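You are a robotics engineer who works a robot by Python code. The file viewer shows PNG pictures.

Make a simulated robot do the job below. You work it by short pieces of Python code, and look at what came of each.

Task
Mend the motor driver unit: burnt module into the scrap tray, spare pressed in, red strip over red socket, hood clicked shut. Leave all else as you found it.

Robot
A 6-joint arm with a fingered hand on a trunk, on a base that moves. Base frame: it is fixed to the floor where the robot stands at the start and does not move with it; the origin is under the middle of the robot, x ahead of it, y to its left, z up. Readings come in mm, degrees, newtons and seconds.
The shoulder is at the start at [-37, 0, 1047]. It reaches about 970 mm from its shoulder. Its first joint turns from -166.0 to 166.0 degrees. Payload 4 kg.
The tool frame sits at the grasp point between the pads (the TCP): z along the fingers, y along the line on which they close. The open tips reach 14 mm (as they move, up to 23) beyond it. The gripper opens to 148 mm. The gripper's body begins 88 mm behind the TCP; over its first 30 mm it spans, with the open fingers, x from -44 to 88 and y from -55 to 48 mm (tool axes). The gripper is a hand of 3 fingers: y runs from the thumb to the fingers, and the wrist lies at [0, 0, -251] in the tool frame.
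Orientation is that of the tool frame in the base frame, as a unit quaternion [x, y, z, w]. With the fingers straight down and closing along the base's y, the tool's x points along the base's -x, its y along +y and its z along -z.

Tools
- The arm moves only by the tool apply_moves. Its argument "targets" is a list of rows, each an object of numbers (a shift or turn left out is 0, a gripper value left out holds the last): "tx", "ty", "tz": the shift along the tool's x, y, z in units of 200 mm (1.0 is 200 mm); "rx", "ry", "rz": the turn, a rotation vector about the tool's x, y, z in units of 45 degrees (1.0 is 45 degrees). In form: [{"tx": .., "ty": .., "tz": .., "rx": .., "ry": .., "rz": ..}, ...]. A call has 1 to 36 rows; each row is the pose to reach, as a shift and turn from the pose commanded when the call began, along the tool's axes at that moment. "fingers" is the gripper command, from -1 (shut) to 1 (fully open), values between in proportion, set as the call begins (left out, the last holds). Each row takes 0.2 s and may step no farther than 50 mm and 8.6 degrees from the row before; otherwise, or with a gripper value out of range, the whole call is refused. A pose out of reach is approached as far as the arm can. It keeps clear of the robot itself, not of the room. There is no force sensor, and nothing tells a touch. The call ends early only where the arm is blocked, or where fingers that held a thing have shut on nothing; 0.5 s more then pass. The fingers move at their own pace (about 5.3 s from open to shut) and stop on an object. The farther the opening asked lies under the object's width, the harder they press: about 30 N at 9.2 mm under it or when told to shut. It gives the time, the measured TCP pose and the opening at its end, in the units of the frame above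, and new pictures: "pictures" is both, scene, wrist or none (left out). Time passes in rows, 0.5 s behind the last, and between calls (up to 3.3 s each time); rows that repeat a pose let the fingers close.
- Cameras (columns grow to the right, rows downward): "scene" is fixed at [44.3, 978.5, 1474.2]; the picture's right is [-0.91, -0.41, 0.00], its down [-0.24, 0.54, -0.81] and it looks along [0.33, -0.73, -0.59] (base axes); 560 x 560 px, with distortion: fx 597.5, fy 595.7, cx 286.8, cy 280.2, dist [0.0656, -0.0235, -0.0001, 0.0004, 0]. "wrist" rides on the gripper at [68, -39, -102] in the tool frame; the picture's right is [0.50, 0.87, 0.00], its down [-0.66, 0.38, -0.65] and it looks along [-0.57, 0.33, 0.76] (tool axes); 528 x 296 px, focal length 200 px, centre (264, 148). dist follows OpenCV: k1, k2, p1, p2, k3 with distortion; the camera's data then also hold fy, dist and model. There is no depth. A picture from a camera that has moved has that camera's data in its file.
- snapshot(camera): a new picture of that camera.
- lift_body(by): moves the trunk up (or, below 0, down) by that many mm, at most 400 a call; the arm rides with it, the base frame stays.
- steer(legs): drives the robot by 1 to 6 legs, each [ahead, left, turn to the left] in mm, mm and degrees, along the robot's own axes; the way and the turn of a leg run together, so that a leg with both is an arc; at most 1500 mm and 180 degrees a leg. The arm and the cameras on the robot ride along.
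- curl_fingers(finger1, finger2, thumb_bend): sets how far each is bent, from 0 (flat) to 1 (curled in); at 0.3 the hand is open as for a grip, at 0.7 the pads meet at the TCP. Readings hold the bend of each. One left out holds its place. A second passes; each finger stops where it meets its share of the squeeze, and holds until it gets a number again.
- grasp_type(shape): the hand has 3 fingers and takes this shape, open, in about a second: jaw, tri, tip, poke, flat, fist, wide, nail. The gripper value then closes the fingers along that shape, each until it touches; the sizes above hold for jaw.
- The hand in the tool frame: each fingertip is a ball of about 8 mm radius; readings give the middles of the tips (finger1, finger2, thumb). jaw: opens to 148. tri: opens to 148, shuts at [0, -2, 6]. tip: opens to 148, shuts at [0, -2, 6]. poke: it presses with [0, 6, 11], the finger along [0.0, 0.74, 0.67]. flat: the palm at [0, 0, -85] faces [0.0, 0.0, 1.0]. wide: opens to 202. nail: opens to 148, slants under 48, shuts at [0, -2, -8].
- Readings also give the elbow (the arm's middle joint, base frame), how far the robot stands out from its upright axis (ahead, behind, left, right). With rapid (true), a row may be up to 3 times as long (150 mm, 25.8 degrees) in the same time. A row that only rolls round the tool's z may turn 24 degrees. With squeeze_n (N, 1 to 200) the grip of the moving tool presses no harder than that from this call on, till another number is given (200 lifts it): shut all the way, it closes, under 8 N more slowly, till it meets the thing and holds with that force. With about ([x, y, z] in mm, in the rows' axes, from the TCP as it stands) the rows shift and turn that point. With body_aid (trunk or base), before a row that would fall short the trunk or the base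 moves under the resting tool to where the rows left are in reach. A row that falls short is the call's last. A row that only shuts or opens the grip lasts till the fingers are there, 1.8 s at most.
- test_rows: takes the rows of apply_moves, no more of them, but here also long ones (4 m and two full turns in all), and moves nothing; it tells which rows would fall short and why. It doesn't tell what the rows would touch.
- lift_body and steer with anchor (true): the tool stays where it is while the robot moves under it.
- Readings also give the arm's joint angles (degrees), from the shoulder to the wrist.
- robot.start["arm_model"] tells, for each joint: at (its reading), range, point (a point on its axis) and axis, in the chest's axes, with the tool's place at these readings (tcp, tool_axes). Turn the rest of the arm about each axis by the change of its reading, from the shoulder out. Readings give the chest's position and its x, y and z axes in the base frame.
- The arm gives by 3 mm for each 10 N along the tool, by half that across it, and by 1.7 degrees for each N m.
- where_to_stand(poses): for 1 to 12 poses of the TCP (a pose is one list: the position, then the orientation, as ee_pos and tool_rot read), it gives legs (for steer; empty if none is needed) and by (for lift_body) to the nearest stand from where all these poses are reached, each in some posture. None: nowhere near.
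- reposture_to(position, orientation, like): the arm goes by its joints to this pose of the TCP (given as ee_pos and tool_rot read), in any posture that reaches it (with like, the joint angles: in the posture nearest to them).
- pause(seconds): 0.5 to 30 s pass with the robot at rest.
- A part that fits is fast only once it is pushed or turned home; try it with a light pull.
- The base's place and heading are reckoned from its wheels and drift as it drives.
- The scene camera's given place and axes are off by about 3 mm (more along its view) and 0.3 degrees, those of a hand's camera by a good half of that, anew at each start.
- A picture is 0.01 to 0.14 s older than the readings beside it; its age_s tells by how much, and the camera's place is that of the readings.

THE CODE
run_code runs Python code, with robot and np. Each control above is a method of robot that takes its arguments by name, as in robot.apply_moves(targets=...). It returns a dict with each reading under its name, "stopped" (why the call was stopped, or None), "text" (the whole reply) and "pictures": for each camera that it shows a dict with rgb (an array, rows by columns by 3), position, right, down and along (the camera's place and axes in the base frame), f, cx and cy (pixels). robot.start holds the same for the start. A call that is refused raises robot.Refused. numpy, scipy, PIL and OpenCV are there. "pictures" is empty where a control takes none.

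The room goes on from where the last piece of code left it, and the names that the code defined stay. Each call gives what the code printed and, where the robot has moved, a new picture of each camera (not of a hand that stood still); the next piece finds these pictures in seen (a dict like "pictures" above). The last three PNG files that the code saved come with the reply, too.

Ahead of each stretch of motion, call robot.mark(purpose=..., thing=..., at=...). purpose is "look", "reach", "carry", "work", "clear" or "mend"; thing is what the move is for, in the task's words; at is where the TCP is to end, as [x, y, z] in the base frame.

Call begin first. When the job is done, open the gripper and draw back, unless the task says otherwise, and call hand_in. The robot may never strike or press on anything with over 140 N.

Request:
begin()

```text
The code runs in /workdir/runs/start0.
time: 0.0
ee_pos: [140.3, -263.3, 1077.5]
tool_rot: [-0.001, 1.0, 0.0, 0.0]
gripper_width: 148.0
shape: jaw
bend: [0.3, 0.3, 0.3]
fingertips: [[70.9, 41.6, 6.0], [-71.1, 40.8, 6.0], [-0.2, -81.9, 5.9]]
joint angles: [64.7, -13.8, 0.0, 120.5, 10.0, 69.1, -157.9]
elbow: [5.4, 45.7, 1418.6]
trunk travel left (down, up): [-198.0, 119.0]
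robot x, y, heading: [1.2, 2.4, -0.3]
stands out: [260.0, 309.0, 335.0, 353.0]
chest position: [-65.7, 0.8, 1051.7]
chest axes: [[0.9837, 0.0, -0.1796], [0.0, 1.0, 0.0], [0.1796, 0.0, 0.9837]]
at 0 s; pictures: scene, wrist
```

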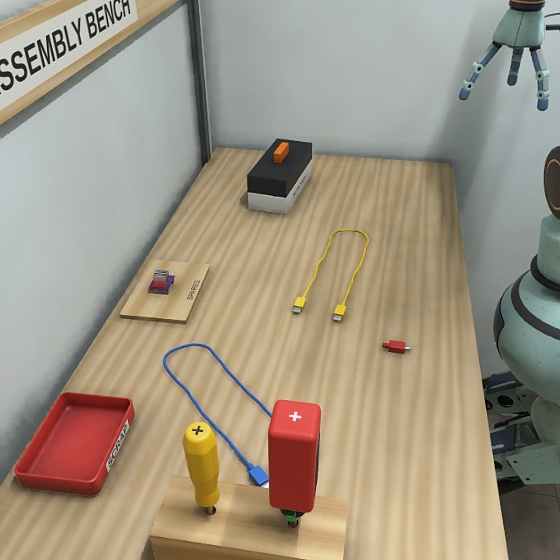

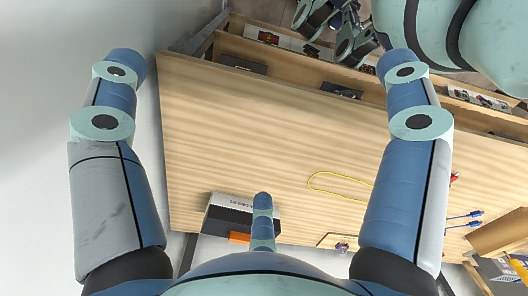

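```python
from PIL import Image
import cv2, pprint
s=robot.start
print({k:v for k,v in s.items() if k not in('pictures','text')})
for k,p in s['pictures'].items():
    print(k,{a:b for a,b in p.items() if a!='rgb'})
def crop(p,box,sc,name):
    im=Image.fromarray(p['rgb'] if isinstance(p,dict) else p).crop(box)
    im=im.resize((int(im.width*sc),int(im.height*sc)),Image.BICUBIC); im.save(name)
P=s['pictures']
crop(P['scene'],(230,125,330,225),9,'a.png')
crop(P['scene'],(110,245,220,335),9,'b.png')
crop(P['wrist'],(0,0,528,296),3,'c.png')
```

```text
{'stopped': None, 'time': 0.0, 'ee_pos': [140.3, -263.3, 1077.5], 'tool_rot': [-0.001, 1.0, 0.0, 0.0], 'gripper_width': 148.0, 'shape': 'jaw', 'bend': [0.3, 0.3, 0.3], 'fingertips': [[70.9, 41.6, 6.0], [-71.1, 40.8, 6.0], [-0.2, -81.9, 5.9]], 'joint angles': [64.7, -13.8, 0.0, 120.5, 10.0, 69.1, -157.9], 'elbow': [5.4, 45.7, 1418.6], 'trunk travel left (down, up)': [-198.0, 119.0], 'robot x, y, heading': [1.2, 2.4, -0.3], 'stands out': [260.0, 309.0, 335.0, 353.0], 'chest position': [-65.7, 0.8, 1051.7], 'chest axes': [[0.9837, 0.0, -0.1796], [0.0, 1.0, 0.0], [0.1796, 0.0, 0.9837]], 'arm_model': {'at': [64.69, -13.75, 0.0, 120.49, 10.01, 69.09, -157.94], 'range': [[-164.0, 164.0], [-84.0, 118.0], [0.0, 0.0], [2.0, 147.0], [-164.0, 164.0], [-115.0, 115.0], [-172.0, 172.0]], 'point': [[30.0, 0.0, -167.5], [30.0, 0.0, 0.0], [18.6, 24.1, 109.1], [7.7, 47.1, 372.7], [57.7, -58.6, 377.3], [153.9, -262.0, 309.6], [166.5, -262.0, 240.8]], 'axis': [[0.0, 0.0, -1.0], [0.904, 0.4275, 0.0], [0.0, 0.0, 0.0], [0.904, 0.4275, 0.0], [0.4094, -0.8657, -0.2879], [0.9116, 0.3758, 0.1665], [0.1797, -0.0001, -0.9837]], 'slides': [False, False, False, False, False, False, False], 'tcp': [198.9, -262.0, 63.0], 'tool_axes': [[-0.9837, -0.0001, -0.1797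], [-0.0001, 1.0, -0.0001], [0.1797, -0.0001, -0.9837]]}}
scene {'position': array([  44.3,  978.5, 1474.2]), 'right': array([-0.9103, -0.414 ,  0.    ]), 'down': array([-0.245 ,  0.5386, -0.8061]), 'along': array([ 0.3338, -0.7338, -0.5917]), 'f': 597.5, 'cx': 286.8, 'cy': 280.2, 'fy': 595.7, 'dist': array([ 0.0656, -0.0235, -0.0001,  0.0004,  0.    ]), 'model': 'radial', 'age_s': 0.076}
wrist {'position': array([  73.6, -301. , 1179.6]), 'right': array([-5.011e-01,  8.654e-01,  5.000e-04]), 'down': array([0.6539, 0.3783, 0.6553]), 'along': array([ 0.5669,  0.3287, -0.7554]), 'f': 200.2, 'cx': 264.0, 'cy': 148.0, 'age_s': 0.034}
at 0 s; pictures: a.png, b.png, c.png
```

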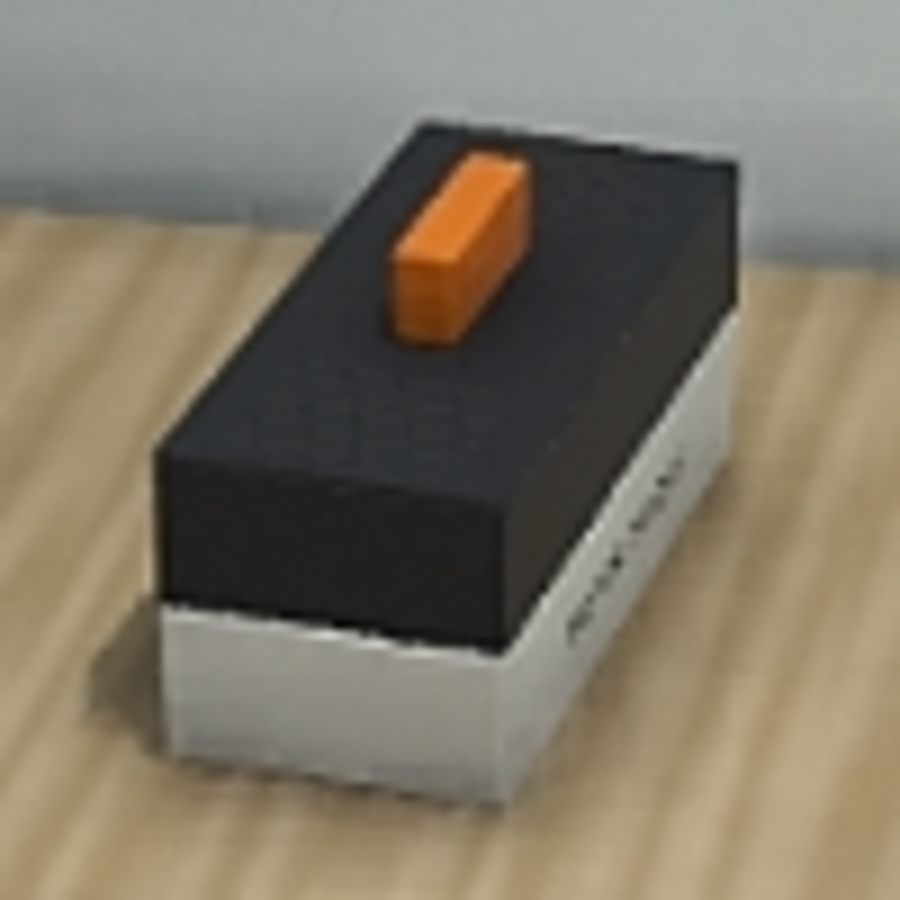

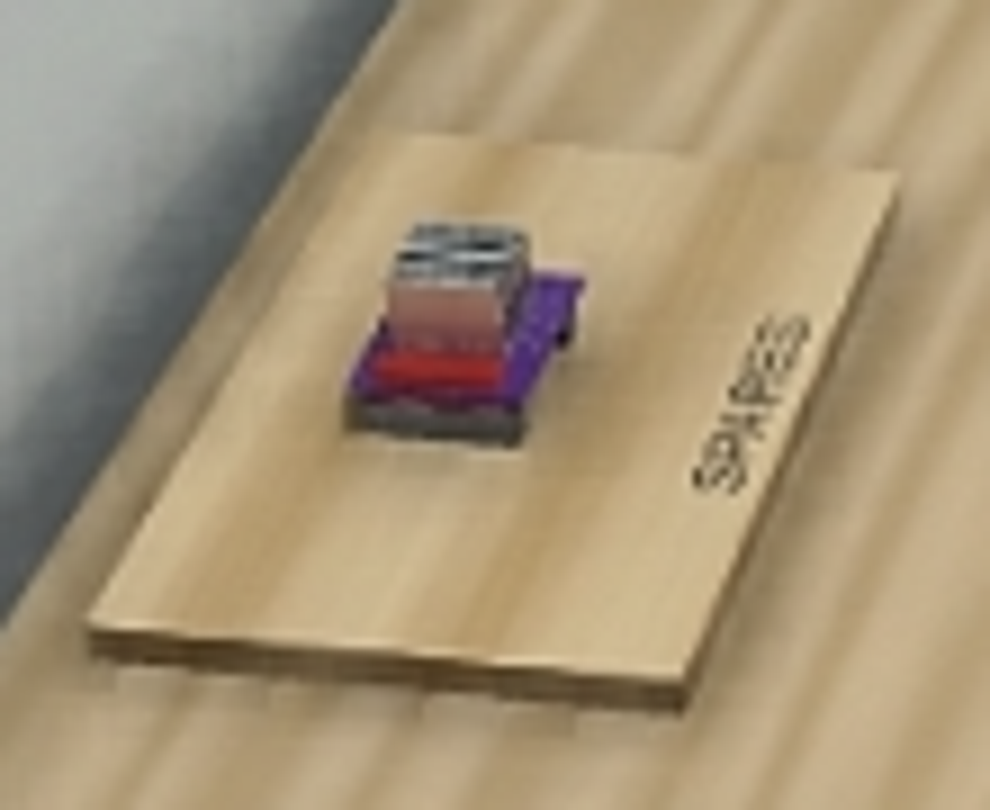

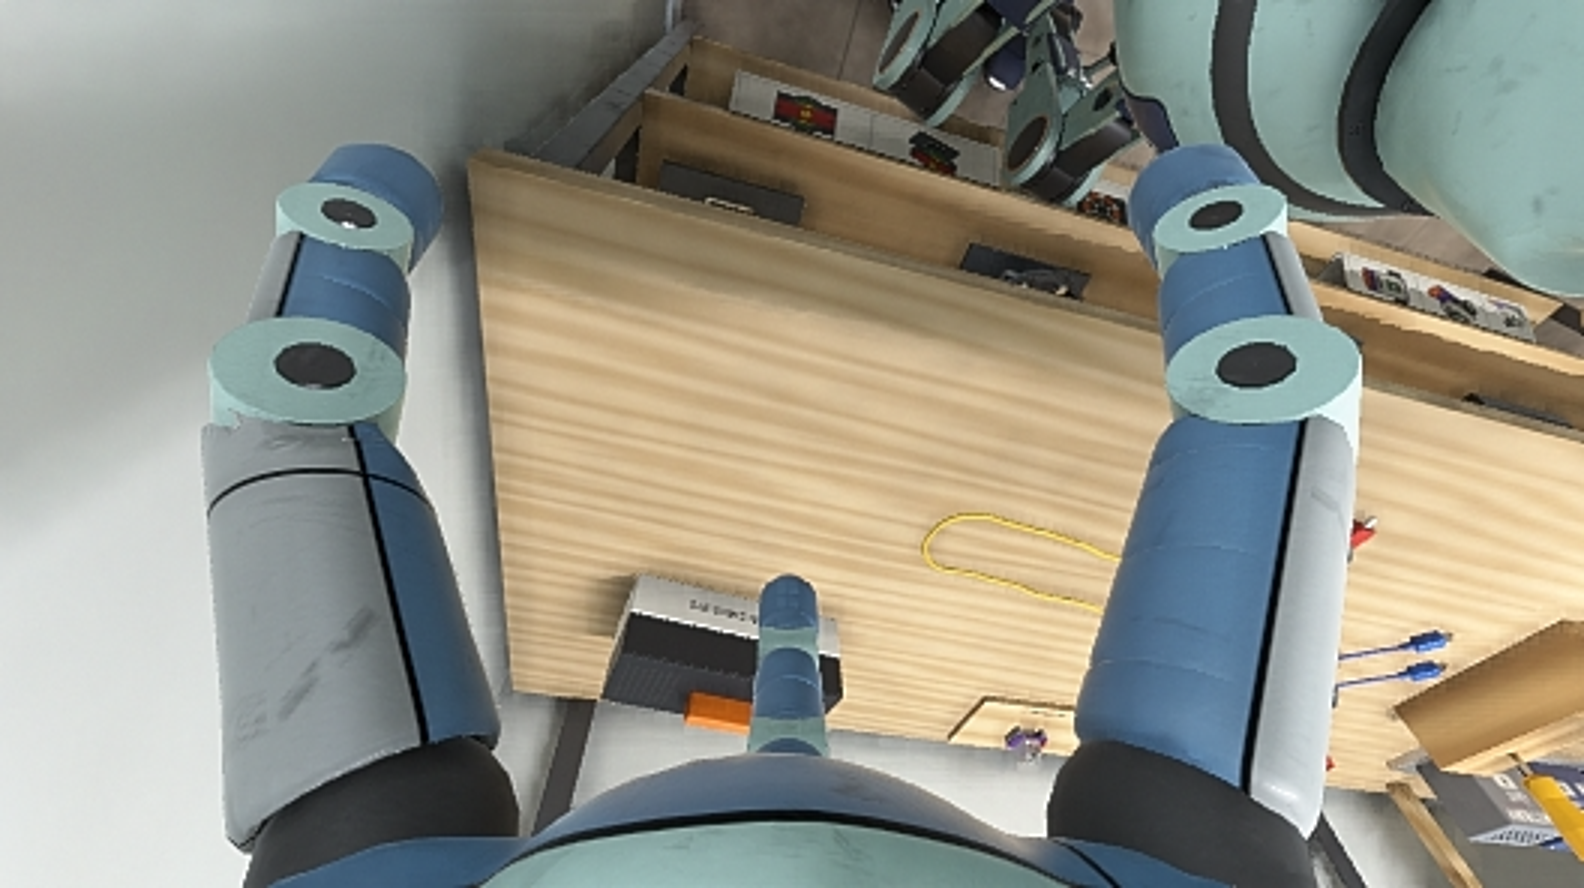

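```python
from scipy.spatial.transform import Rotation as R
from scipy.optimize import least_squares
np.set_printoptions(precision=2,suppress=True)
def ray(p,u,v):
    # u,v in continuous coords (pixel centre = +0.5)
    fy=p.get('fy',p['f'])
    x=(u-p['cx'])/p['f']; y=(v-p['cy'])/fy
    if 'dist' in p:
        x,y=cv2.undistortPoints(np.array([[[x,y]]],float),np.eye(3),np.array(p['dist'],float))[0,0]
    d=x*np.array(p['right'])+y*np.array(p['down'])+np.array(p['along'])
    return np.array(p['position'],float),d/np.linalg.norm(d)
def onz(p,u,v,z):
    o,d=ray(p,u,v); return o+d*(z-o[2])/d[2]
def proj(p,X):
    X=np.atleast_2d(np.array(X,float))-p['position']
    z=X@p['along']; x=X@p['right']/z; y=X@p['down']/z
    if 'dist' in p:
        k1,k2,p1,p2,k3=p['dist']; r2=x*x+y*y; f=1+k1*r2+k2*r2**2+k3*r2**3
        x,y=x*f+2*p1*x*y+p2*(r2+2*x*x), y*f+p1*(r2+2*y*y)+2*p2*x*y
    return np.c_[p['f']*x+p['cx'],p.get('fy',p['f'])*y+p['cy']]
def tri(*obs):
    A=np.zeros((3,3));b=np.zeros(3);rs=[]
    for p,u,v in obs:
        o,d=ray(p,u,v);M=np.eye(3)-np.outer(d,d);A+=M;b+=M@o;rs.append((o,M))
    X=np.linalg.solve(A,b)
    return X,[round(float(np.linalg.norm(M@(X-o))),2) for o,M in rs]
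S0,W0=P['scene'],P['wrist']
A=lambda x,y:(230+x/9,125+y/9)
B=lambda x,y:(110+x/9,245+y/9)
print('table corner',tri((S0,453.5,162),(W0,469/3,158/3)))
print('unit bottom near -y',tri((S0,*A(728,462)),(W0,638/3,575/3)))
print('hood top near -y',tri((S0,*A(740,163)),(W0,617/3,655/3)))
print('hood top far -y',tri((S0,*A(420,121)),(W0,602/3,698/3)))
print('hood seam near -y',tri((S0,*A(738,308)),(W0,629/3,613/3)))
print('board',tri((S0,*B(897,172)),(W0,983/3,700/3)))
print('handle',tri((S0,*A(530,158)),(W0,686/3,716/3)))
print('yellow',tri((S0,349,229.5),(W0,925/3,550/3)))
crop(W0,(190,180,370,270),8,'c.png')
crop(S0,(0,0,560,560),2.5,'a.png')
```

```text
table corner (array([ 233.39, -398.23,  850.61]), [1.79, 1.79])
unit bottom near -y (array([ 520.4 , -198.82,  848.07]), [4.03, 4.03])
hood top near -y (array([ 519.33, -201.15,  928.13]), [2.73, 2.73])
hood top far -y (array([ 600.39, -187.91,  927.71]), [0.33, 0.33])
hood seam near -y (array([ 518.37, -199.71,  889.9 ]), [2.8, 2.8])
board (array([542.67, 222.17, 854.07]), [0.2, 0.2])
handle (array([ 543.64, -129.04,  951.8 ]), [1.09, 1.09])
yellow (array([358.49,  -3.45, 853.11]), [5.09, 5.09])
at 0 s; pictures: c.png, a.png
```

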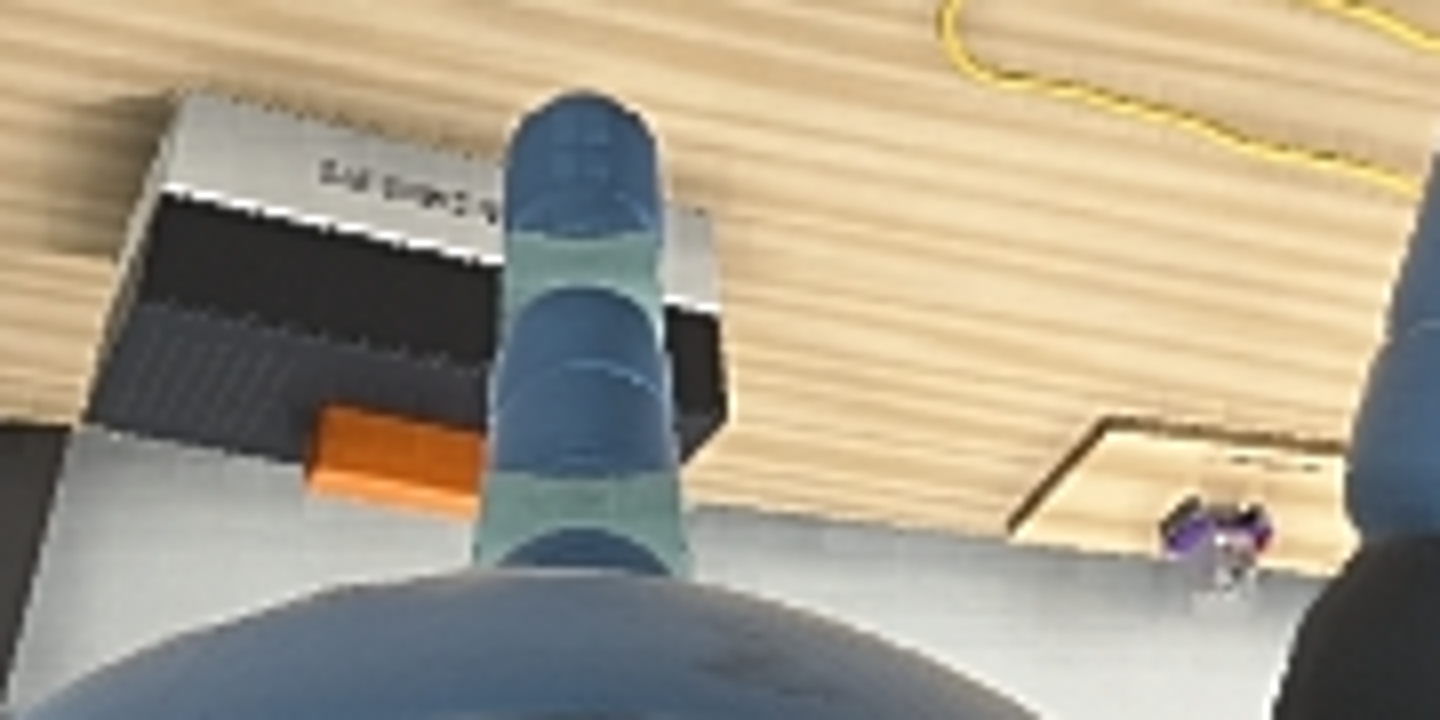

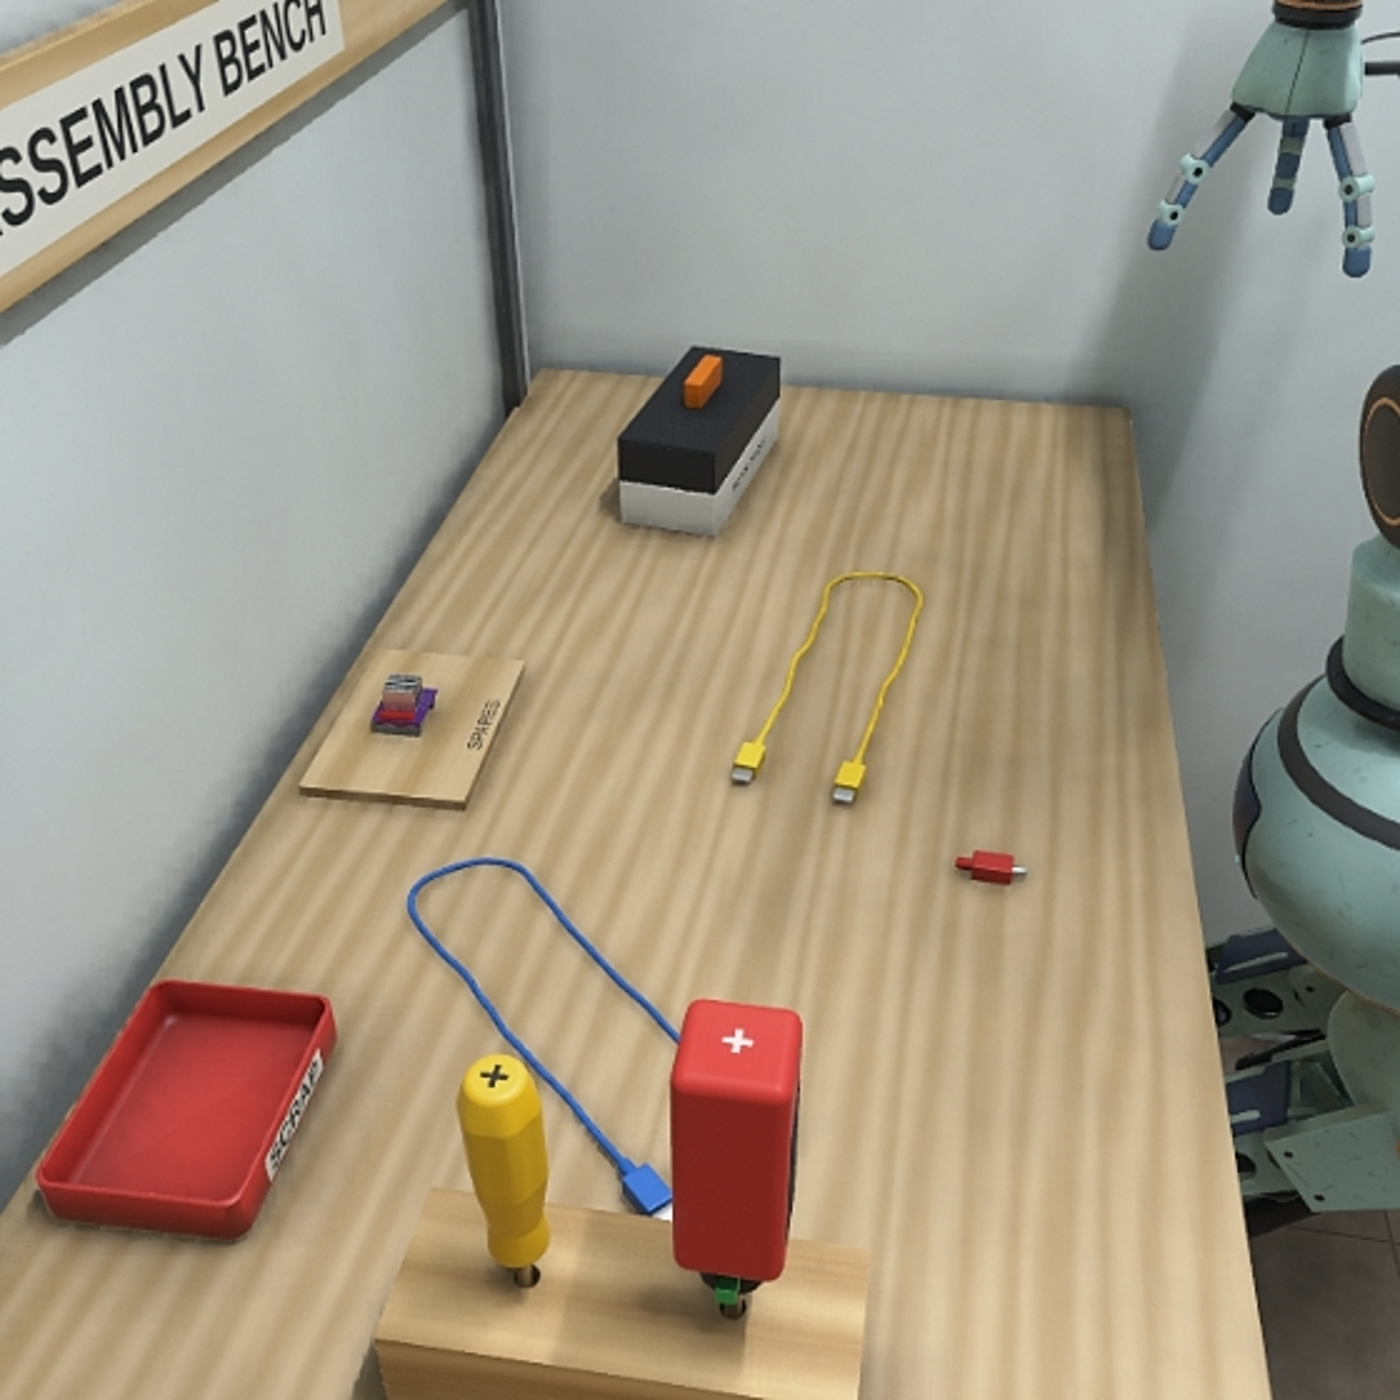

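```python
F=lambda x,y:(x/2.5,y/2.5)
for n,uv,z in [('unit b near+y',A(505,805),850),('unit b far+y',A(170,755),850),('unit b near-y',A(728,462),850),
 ('hood',A(503,502),928),('hood',A(157,452),928),('hood',A(420,121),928),('hood',A(740,163),928),
 ('handle top',A(390,258),950),('handle top',A(455,266),950),('handle top',A(530,157),950),('handle top',A(470,150),950),
 ('handle bot',A(393,340),928),('handle bot',A(455,348),928),
 ('board',B(88,625),856),('board',B(688,682),856),('board',B(897,172),856),('board',B(365,132),856),
 ('spare b',B(347,432),856),('spare b',B(522,445),856),
 ('tray',F(160,982),872),('tray',F(332,994),872),('tray',F(245,1205),872),('tray',F(35,1180),872),('tray b',F(240,1240),850),
 ('table far',F(540,370),850),('table far',F(0,1215),850),('table near',F(1130,408),850),('table near',F(1268,1400),850),
 ('yellow',F(830,580),852),('yellow',F(920,590),852),('yellow',F(742,780),852),('yellow',F(845,800),852),
 ('blue',F(410,900),852),('blue',F(510,862),852),('red',F(990,868),855),('post',F(515,408),850)]:
    print(n,onz(S0,*uv,z))
C=lambda x,y:(190+x/8,180+y/8)
print(tri((S0,*A(505,805)),(W0,*C(708,208))))
print(tri((S0,*A(505,655)),(W0,*C(720,313))))
print(tri((S0,*A(503,502)),(W0,*C(730,415))))
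print(tri((S0,*A(530,157)),(W0,*C(308,475))))
print(tri((S0,*A(470,150)),(W0,*C(305,492))))
print(tri((S0,*F(432,1188)),(W0,1392/3,712/3)))
```

```text
unit b near+y [493.55  -5.64 850.  ]
unit b far+y [574.58   5.67 850.  ]
unit b near-y [ 514.15 -188.68  850.  ]
hood [493.3   -4.13 928.  ]
hood [574.41   5.85 928.  ]
hood [ 599.65 -186.61  928.  ]
hood [ 516.06 -195.97  928.  ]
handle top [550.04 -65.65 950.  ]
handle top [534.55 -67.92 950.  ]
handle top [ 544.18 -131.21  950.  ]
handle top [ 558.99 -129.01  950.  ]
handle bot [551.07 -68.75 928.  ]
handle bot [536.07 -70.86 928.  ]
board [599.7  408.77 856.  ]
board [493.48 378.21 856.  ]
board [540.86 224.73 856.  ]
board [646.2  257.06 856.  ]
spare b [590.97 342.22 856.  ]
spare b [558.88 332.07 856.  ]
tray [550.38 589.08 872.  ]
tray [461.26 558.92 872.  ]
tray [419.   681.88 872.  ]
tray [517.12 710.11 872.  ]
tray b [422.52 687.11 850.  ]
table far [ 792.12 -235.09  850.  ]
table far [534.73 721.53 850.  ]
table near [ 233.58 -389.58  850.  ]
table near [-25.8  566.61 850.  ]
yellow [380.85  22.95 852.  ]
yellow [311.49   7.92 852.  ]
yellow [343.77 280.57 852.  ]
yellow [275.16 271.7  852.  ]
blue [478.08 465.01 852.  ]
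blue [441.29 411.95 852.  ]
red [171.83 298.71 855.  ]
post [ 769.89 -148.39  850.  ]
(array([494.69,  -7.92, 848.68]), [0.16, 0.16])
(array([494.  ,  -5.85, 889.44]), [0.66, 0.66])
(array([493.67,  -5.43, 926.89]), [0.43, 0.43])
(array([ 543.84, -128.9 ,  952.76]), [1.77, 1.77])
(array([ 557.25, -124.62,  952.82]), [0.78, 0.78])
(array([333.22, 640.51, 866.03]), [13.52, 13.52])
at 0 s; pictures: none, as the robot has not moved
```

```python
from scipy.spatial.transform import Slerp
from scipy.interpolate import CubicSpline
def Rdown(yaw):
    # tool y points along base heading 'yaw' (deg), z down
    a=np.radians(yaw); y=np.array([np.cos(a),np.sin(a),0]); z=np.array([0,0,-1.]); return R.from_matrix(np.c_[np.cross(y,z),y,z])
cmd={'p':np.array(s['ee_pos'],float),'R':R.from_quat(s['tool_rot'])}
log=[]
def torows(poses):
    rows=[]
    for p,Q in poses:
        t=cmd['R'].inv().apply(np.array(p)-cmd['p'])/200; r=np.degrees((cmd['R'].inv()*Q).as_rotvec())/45
        rows.append(dict(tx=float(t[0]),ty=float(t[1]),tz=float(t[2]),rx=float(r[0]),ry=float(r[1]),rz=float(r[2])))
    return rows
def path(wps,step=40,ang=7.5,blend=40,ease=True):
    # wps: list of (pos,R); rounded corners, eased ends
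    ps=[cmd['p']]+[np.array(w[0],float) for w in wps]; Rs=[cmd['R']]+[w[1] for w in wps]
    L=[max(np.linalg.norm(ps[i+1]-ps[i])/step,np.degrees((Rs[i].inv()*Rs[i+1]).magnitude())/ang,1e-3) for i in range(len(wps))]
    T=np.r_[0,np.cumsum(L)]; sl=Slerp(T,R.concatenate(Rs)); ps=np.array(ps)
    lin=lambda t:np.array([np.interp(t,T,ps[:,k]) for k in range(3)])
    def pos(t):
        for i in range(1,len(T)-1):
            a=min(.5,blend/max(np.linalg.norm(ps[i]-ps[i-1]),1e-6))*L[i-1]; b=min(.5,blend/max(np.linalg.norm(ps[i+1]-ps[i]),1e-6))*L[i]
            if T[i]-a<t<T[i]+b:
                w=(t-T[i]+a)/(a+b); return (1-w)**2*lin(T[i]-a)+2*w*(1-w)*ps[i]+w*w*lin(T[i]+b)
        return lin(t)
    n=int(np.ceil(T[-1]+(1.6 if ease and T[-1]>1.5 else 0))); v=np.ones(n)
    if ease and n>=4: v[[0,-1]]=.45; v[[1,-2]]=.8
    ts=np.minimum(np.cumsum(v)/v.sum()*T[-1],T[-1])
    return [(pos(t),sl(t)) for t in ts]
def show(r):
    Q=R.from_quat(r['tool_rot'])
    print('t',r['time'],'stopped',r['stopped'],'pos',r['ee_pos'],'err',np.array(r['ee_pos'])-cmd['p'],'roterr',np.degrees((Q*cmd['R'].inv()).as_rotvec()),'w',r['gripper_width'])
    print('  tips',r['fingertips'],'bend',r['bend'],'joints',r['joint angles'])
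def run(poses,w=None,pictures='none',**kw):
    global last
    if w is not None: kw['fingers']=float(np.clip(w/74-1,-1,1))
    r=robot.apply_moves(targets=torows(poses),pictures=pictures,**kw)
    cmd['p']=np.array(poses[-1][0],float); cmd['R']=poses[-1][1]; last=r; log.append(r); show(r)
    if r['stopped']: print(r['text'])
    return r
def test(poses): print(robot.test_rows(targets=torows(poses))['text'])
yawU=7.3
nU=np.array([np.cos(np.radians(yawU)),np.sin(np.radians(yawU)),0]); uU=np.array([-nU[1],nU[0],0])
tgt=np.array([546,-98,1000.])+5.2*nU
ps=path([(tgt+[-30,-10,60],Rdown(yawU)),(tgt,Rdown(yawU))])
print(len(ps)); test(ps)
test([([570,315,885],Rdown(16))]); test([([490,635,890],Rdown(50))]); test([([380,-170,905],Rdown(7))])
robot.mark(purpose='reach',thing='hood',at=[float(tgt[0]),float(tgt[1]),950])
r=run(ps,w=60)
```

```text
15
every row is in reach
fingertips at the last pose, as now bent (base frame): [[583.0, -21.0, 995.0], [601.0, -162.0, 995.0], [470.0, -107.0, 995.0]]
would fall short: row 1 (row 1: the arm would meet the robot's body; short by 740.0 mm and 73.0 degrees; another posture of the arm reaches the last pose; with body_aid the robot looks for a place from which the rows are in reach)
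fingertips at the last pose, as now bent (base frame): [[591.0, 395.0, 880.0], [630.0, 258.0, 880.0], [492.0, 293.0, 880.0]]
would fall short: row 1 (row 1: the arm would meet the robot's body; short by 977.0 mm and 40.0 degrees; no clear posture reaches the last pose from here; it does with the base 141.0 mm ahead and 141.0 to the left; with body_aid the robot looks for a place from which the rows are in reach)
fingertips at the last pose, as now bent (base frame): [[464.0, 713.0, 885.0], [572.0, 621.0, 885.0], [439.0, 573.0, 885.0]]
every row is in reach
fingertips at the last pose, as now bent (base frame): [[412.0, -94.0, 900.0], [429.0, -235.0, 900.0], [299.0, -179.0, 900.0]]
t 3.5 stopped None pos [550.1, -94.9, 999.2] err [-1.06  2.44 -0.8 ] roterr [ 0.1  -0.24 -0.08] w 59.4
  tips [[32.5, 20.1, 6.0], [-32.5, 18.7, 6.2], [0.4, -38.0, 6.1]] bend [0.54, 0.54, 0.54] joints [10.1, 26.9, 0.0, 71.3, 2.0, 71.6, -17.7]
at 4 s; pictures: scene, wrist
```

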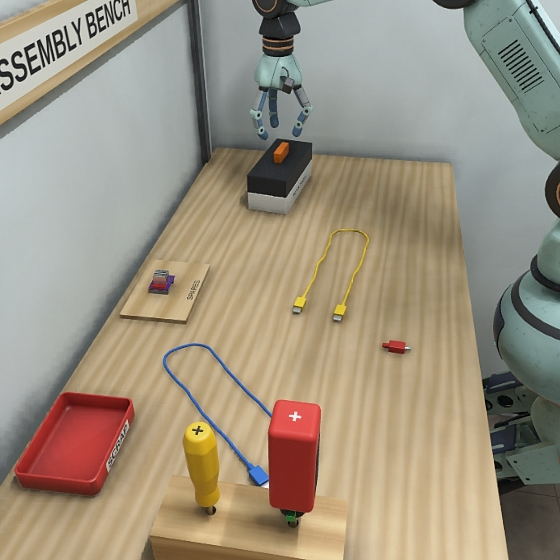

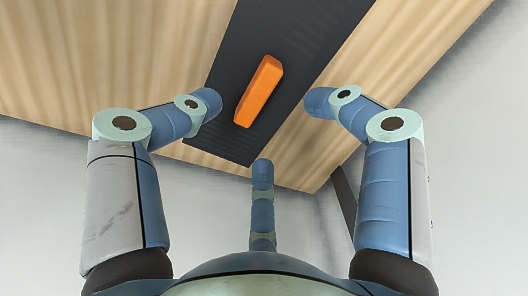

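```python
W1,S1,r1=seen['wrist'],seen['scene'],r
print({a:b for a,b in W1.items() if a!='rgb'}); print(r['text'])
crop(W1,(170,30,330,190),7,'a.png'); crop(S1,(230,60,330,220),7,'b.png')
```

```text
{'position': array([ 504.8,  -33.2, 1100. ]), 'right': array([0.8 , 0.61, 0.  ]), 'down': array([ 0.46, -0.6 ,  0.65]), 'along': array([ 0.4 , -0.52, -0.76]), 'f': 200.2, 'cx': 264.0, 'cy': 148.0, 'age_s': 0.023}
time: 3.5
ee_pos: [550.1, -94.9, 999.2]
tool_rot: [0.661, 0.75, 0.002, 0.001]
gripper_width: 59.4
shape: jaw
bend: [0.54, 0.54, 0.54]
fingertips: [[32.5, 20.1, 6.0], [-32.5, 18.7, 6.2], [0.4, -38.0, 6.1]]
joint angles: [10.1, 26.9, 0.0, 71.3, 2.0, 71.6, -17.7]
elbow: [215.6, -37.2, 1321.5]
joints allow a turn about the tool's z of: [190.0, -150.0]
trunk travel left (down, up): [-198.0, 119.0]
robot x, y, heading: [1.2, 2.4, -0.3]
stands out: [603.0, 309.0, 335.0, 260.0]
chest position: [-65.9, 0.8, 1051.7]
chest axes: [[0.9838, 0.0, -0.1795], [0.0, 1.0, 0.0], [0.1795, 0.0, 0.9838]]
at 4 s; pictures: a.png, b.png
```

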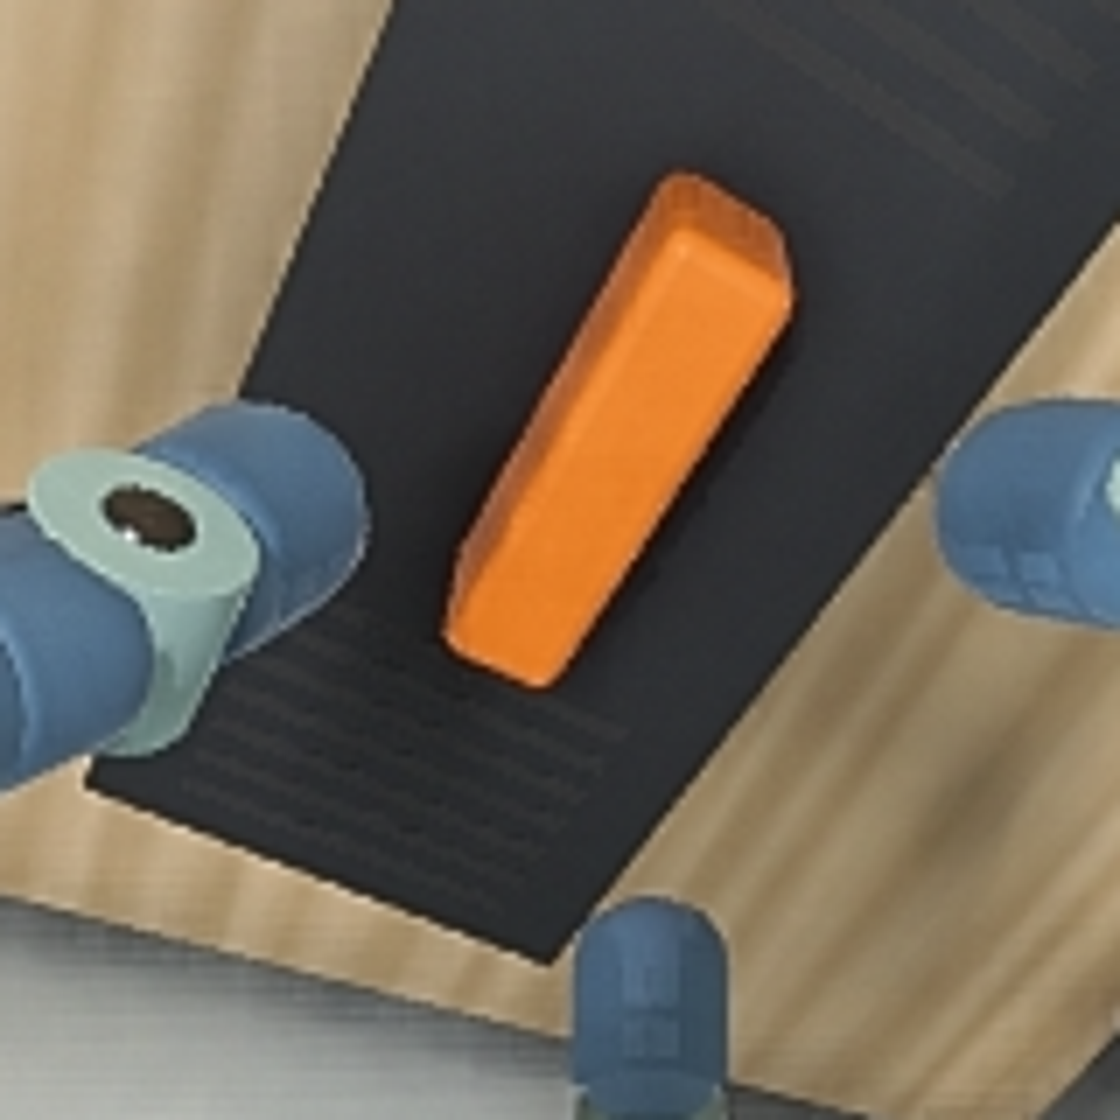

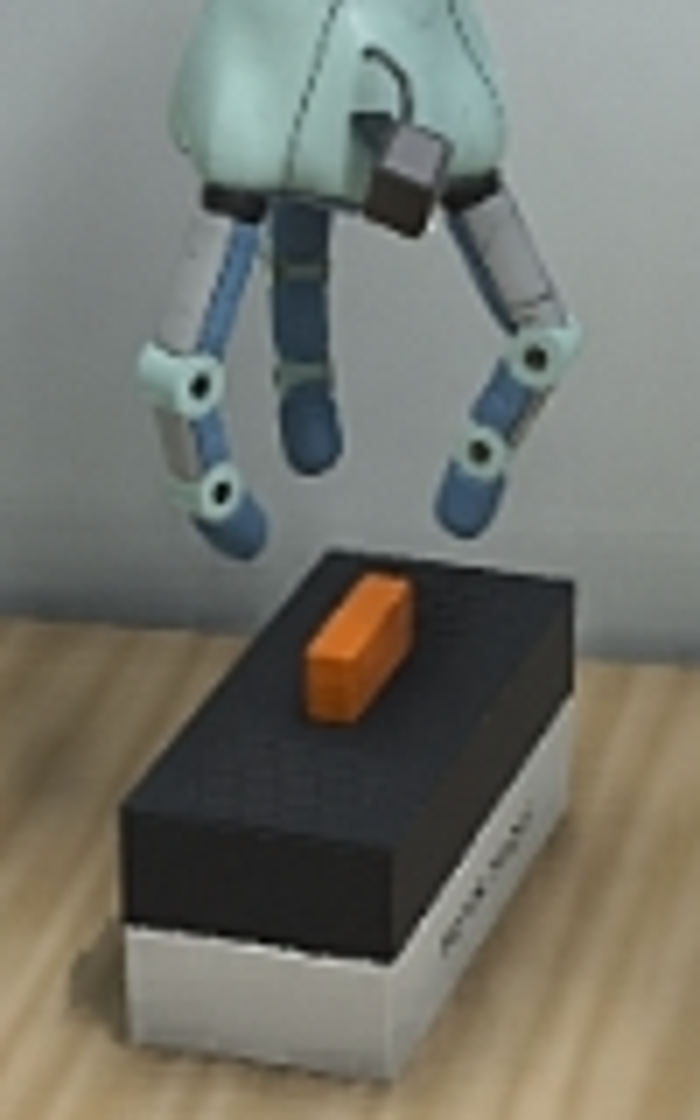

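```python
a=lambda x,y:(170+x/7,30+y/7); b=lambda x,y:(230+x/7,60+y/7)
print(tri((W1,*a(82,787)),(S1,*b(577,581)),(W0,*C(140,300))))
print(tri((W1,*a(551,968)),(S1,*b(328,549)),(W0,*C(84,420))))
print(tri((W1,*a(82,787)),(W0,*C(140,300))))
print(tri((W1,*a(551,968)),(W0,*C(84,420))))
for wa,sb in [((676,228),(357,660)),((800,293),(304,654)),((546,695),(366,572)),((438,645),(413,577))]:
    print(tri((W1,*a(*wa)),(S1,*b(*sb))), onz(W1,*a(*wa),951))
for wa in [(82,787),(238,392),(392,0),(551,968),(945,450),(1118,222)]:
    X=onz(W1,*a(*wa),927);print(X,X@nU,X@uU)
def tipsW(r): return np.array(r['ee_pos'])+R.from_quat(r['tool_rot']).apply(np.array(r['fingertips']))
print((proj(W1,tipsW(r1))-[170,30])*7); print((proj(S1,tipsW(r1))-[230,60])*7)
```

```text
(array([ 517.22, -198.62,  928.2 ]), [0.45, 1.21, 0.83])
(array([ 600.11, -188.66,  927.65]), [0.33, 0.44, 0.23])
(array([ 517.5 , -198.53,  928.92]), [0.08, 0.08])
(array([ 599.93, -188.67,  928.03]), [0.07, 0.07])
(array([535.1 , -70.05, 949.67]), [0.53, 0.53]) [535.33 -69.53 951.  ]
(array([550.33, -67.05, 949.86]), [0.15, 0.15]) [549.83 -66.84 951.  ]
(array([ 557.47, -125.8 ,  951.43]), [0.12, 0.12]) [ 557.73 -126.02  951.  ]
(array([ 542.24, -127.34,  951.9 ]), [0.06, 0.06]) [ 542.52 -127.88  951.  ]
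[ 517.6  -200.28  927.  ] 487.95408358368246 -264.4276609113647
[ 507.89 -125.53  927.  ] 487.81982451535106 -189.04433908820954
[501.27 -75.15 927.  ] 487.6529983282345 -138.23554944897128
[ 600.56 -189.68  927.  ] 571.5878806783008 -264.45448972529374
[585.99 -76.27 927.  ] 571.5516140122422 -150.10666422188976
[581.68 -43.03 927.  ] 571.4975646328724 -116.59674569687974
[[1035.5   527.  ]
 [ 642.67  975.32]
 [ 251.94  511.85]]
[[243.27 514.04]
 [317.37 434.28]
 [466.25 497.21]]
at 4 s; pictures: none, as the robot has not moved
```

```python
H=np.array([546.4,-97.6,945.5])+5.3*nU-np.array([-0.7,1.8,-0.4])
RH=Rdown(yawU)
r=run(path([(H,RH)],step=18),w=40)
r=run([(H,RH)]*2,w=0,squeeze_n=40)
```

```text
t 4.9 stopped None pos [552.0, -98.6, 946.0] err [-0.36  0.13  0.1 ] roterr [ 0.1  -0.24 -0.08] w 39.4
  tips [[23.8, 14.5, 5.9], [-23.5, 14.8, 6.3], [-0.3, -28.2, 6.4]] bend [0.59, 0.59, 0.59] joints [10.1, 29.5, 0.0, 75.6, 2.2, 64.7, -18.1]
t 7.2 stopped None pos [552.6, -98.9, 946.2] err [ 0.24 -0.17  0.3 ] roterr [ 0.1  -0.24 -0.08] w 16.7
  tips [[7.0, 7.5, 2.7], [-4.1, 7.5, 4.5], [0.1, -19.4, 4.9]] bend [0.71, 0.71, 0.63] joints [10.1, 29.6, 0.0, 75.5, 2.1, 64.8, -18.0]
at 7 s; pictures: scene, wrist
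```

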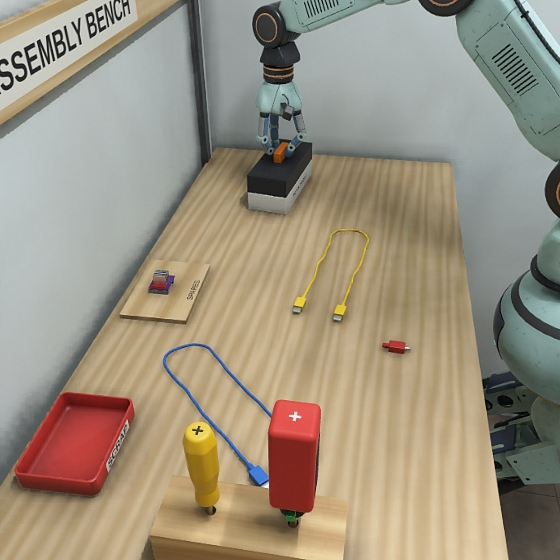

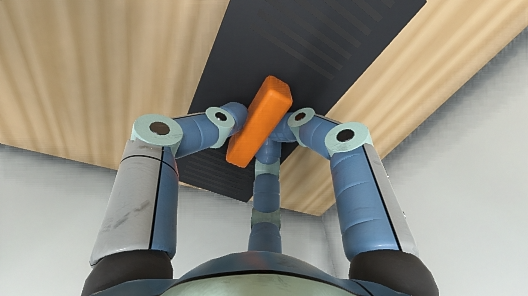

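```python
W2,S2,r2=seen['wrist'],seen['scene'],r
robot.mark(purpose='work',thing='hood',at=[float(H[0]),float(H[1]),float(H[2]+24)])
r=run([(H+[0,0,z],RH) for z in (2,5,8,12,16,20,24)],pictures='both')
crop(r['pictures']['scene'],(230,105,330,225),8,'b.png')
```

```text
t 9.0 stopped None pos [553.0, -99.3, 970.7] err [ 0.64 -0.57  0.8 ] roterr [ 0.11 -0.4  -0.08] w 16.3
  tips [[6.4, 7.1, 2.8], [-3.9, 6.5, 5.1], [0.1, -19.4, 4.9]] bend [0.71, 0.71, 0.63] joints [10.2, 28.2, 0.0, 73.7, 2.1, 67.8, -18.0]
at 9 s; pictures: scene, wrist, b.png
```

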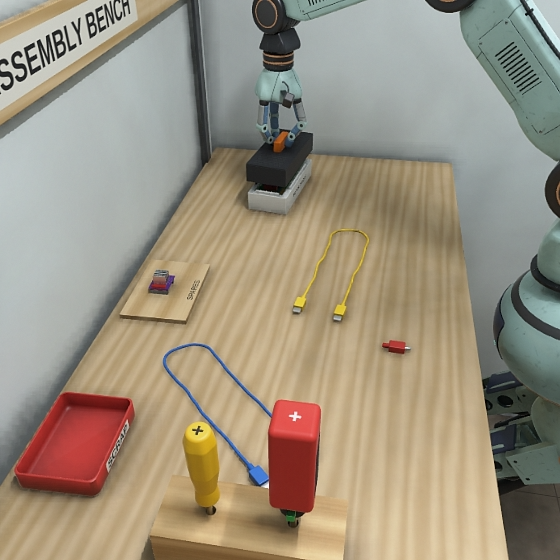

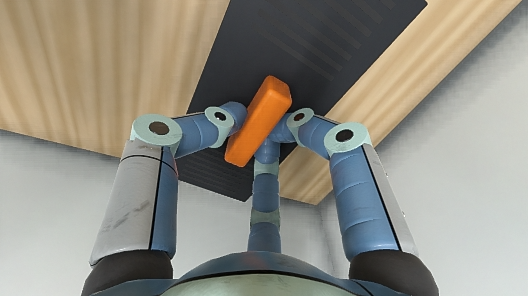

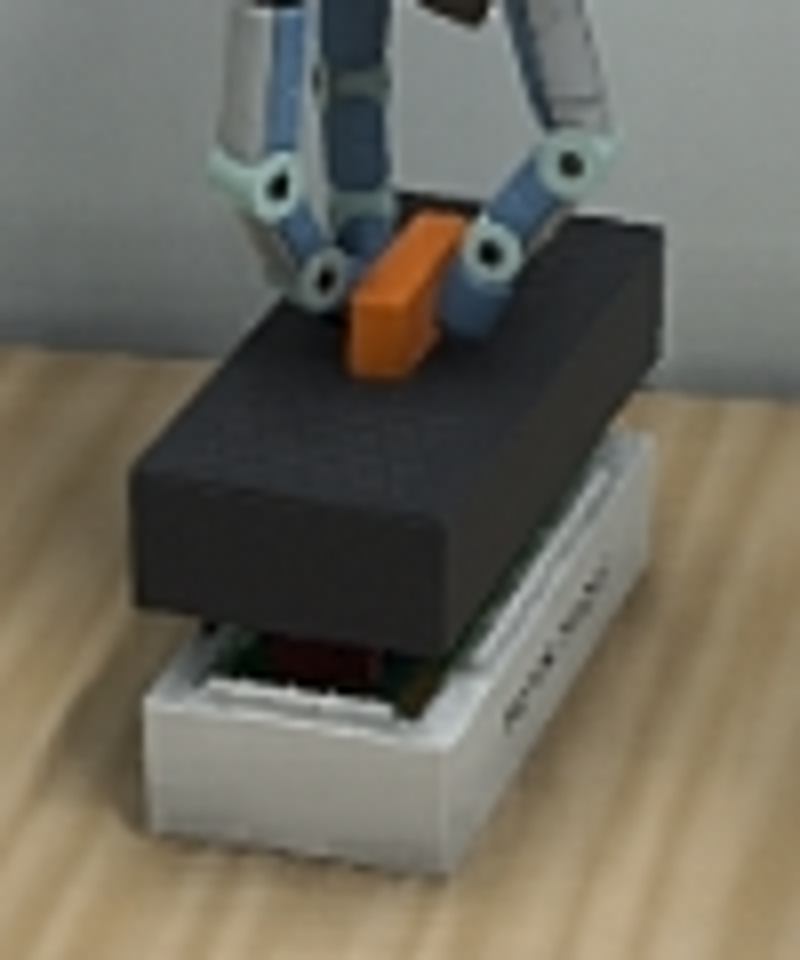

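```python
W3,S3,r3=seen['wrist'],seen['scene'],r
HP=np.array([388,-172,906.])
robot.mark(purpose='carry',thing='hood',at=HP.tolist())
r=run(path([(H+[0,0,75],RH),(HP+[0,0,105],RH),(HP+[0,0,18],RH)],step=32,blend=30))
sn=robot.snapshot(camera='scene')['pictures']['scene']
crop(sn,(230,105,430,235),7,'b.png'); crop(sn,(240,145,320,220),12,'a.png')
```

```text
t 11.9 stopped None pos [386.7, -169.6, 925.5] err [-1.3  2.4  1.5] roterr [ 0.26 -0.23 -0.08] w 16.2
  tips [[-0.3, 6.7, 0.3], [-9.0, 1.9, 5.6], [-0.1, -20.0, 4.8]] bend [0.73, 0.69, 0.63] joints [23.5, 12.3, 0.0, 110.3, 5.8, 48.0, -34.2]
at 12 s; pictures: scene, wrist, b.png, a.png
```

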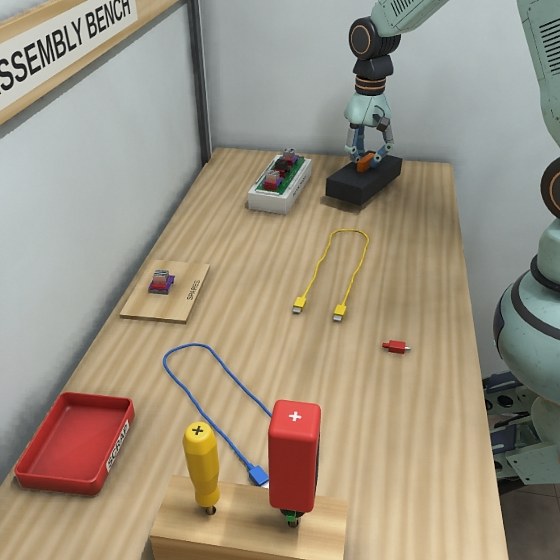

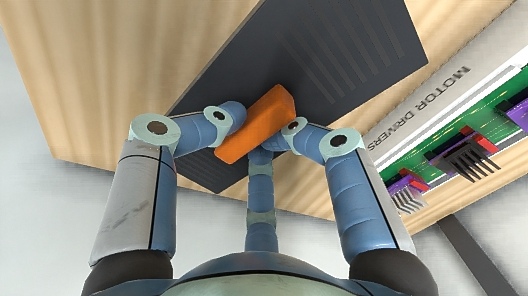

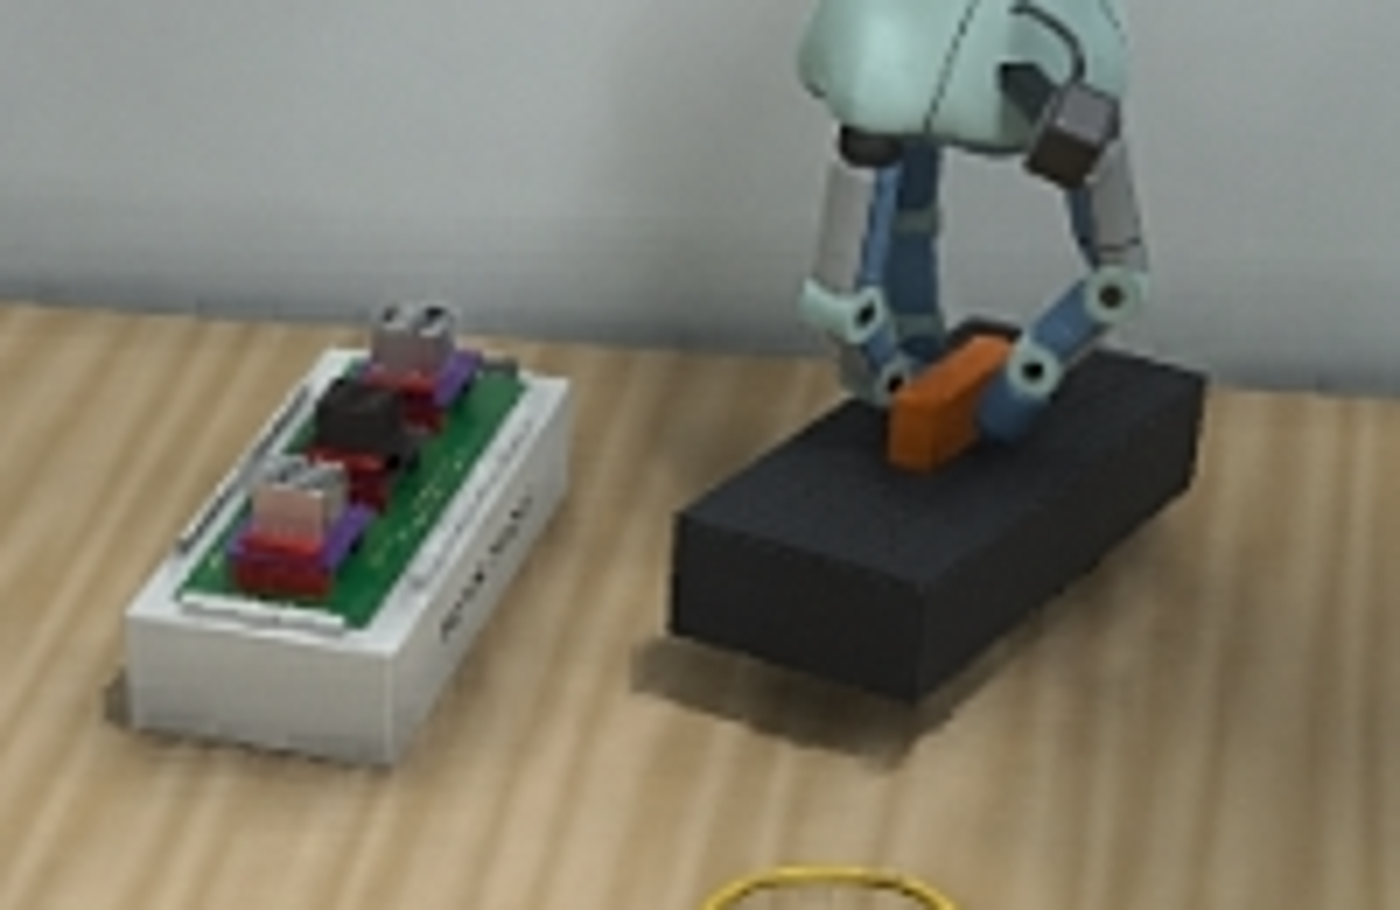

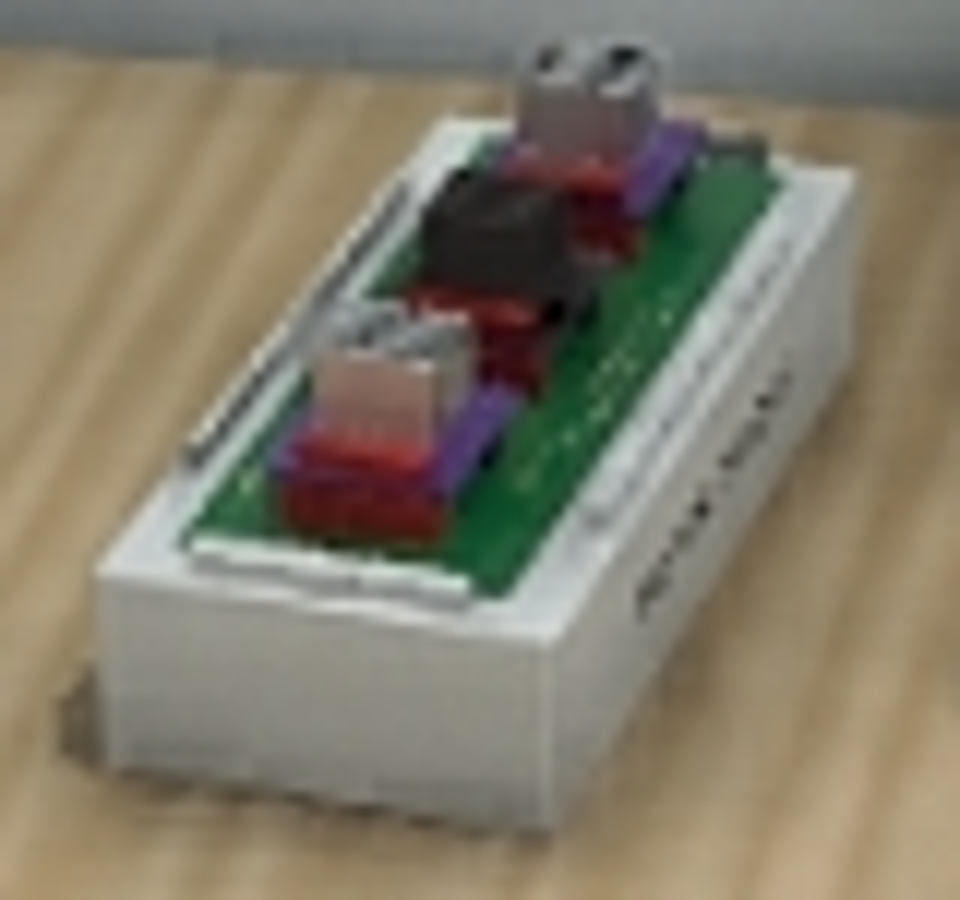

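```python
W4,S4,r4=seen['wrist'],seen['scene'],r
crop(W4,(0,0,528,296),3,'a.png'); crop(W4,(368,50,528,230),7,'c.png')
b=lambda x,y:(230+x/7,105+y/7)
print(tri((W4,428.5,63),(S4,*b(675,515))))
print(tri((W4,216,194.5),(S4,*b(968,318))))
for q in [(675,515),(922,585),(1208,373),(968,318)]: print(onz(S4,*b(*q),907))
print(robot.snapshot(camera='wrist')['text'])
```

```text
(array([436.35, -80.83, 910.08]), [0.6, 0.6])
(array([ 411.49, -290.32,  890.6 ]), [1.32, 1.32])
[437.76 -85.88 907.  ]
[356.44 -73.62 907.  ]
[ 320.54 -246.19  907.  ]
[ 402.64 -255.38  907.  ]
taken
at 12 s; pictures: a.png, c.png
```

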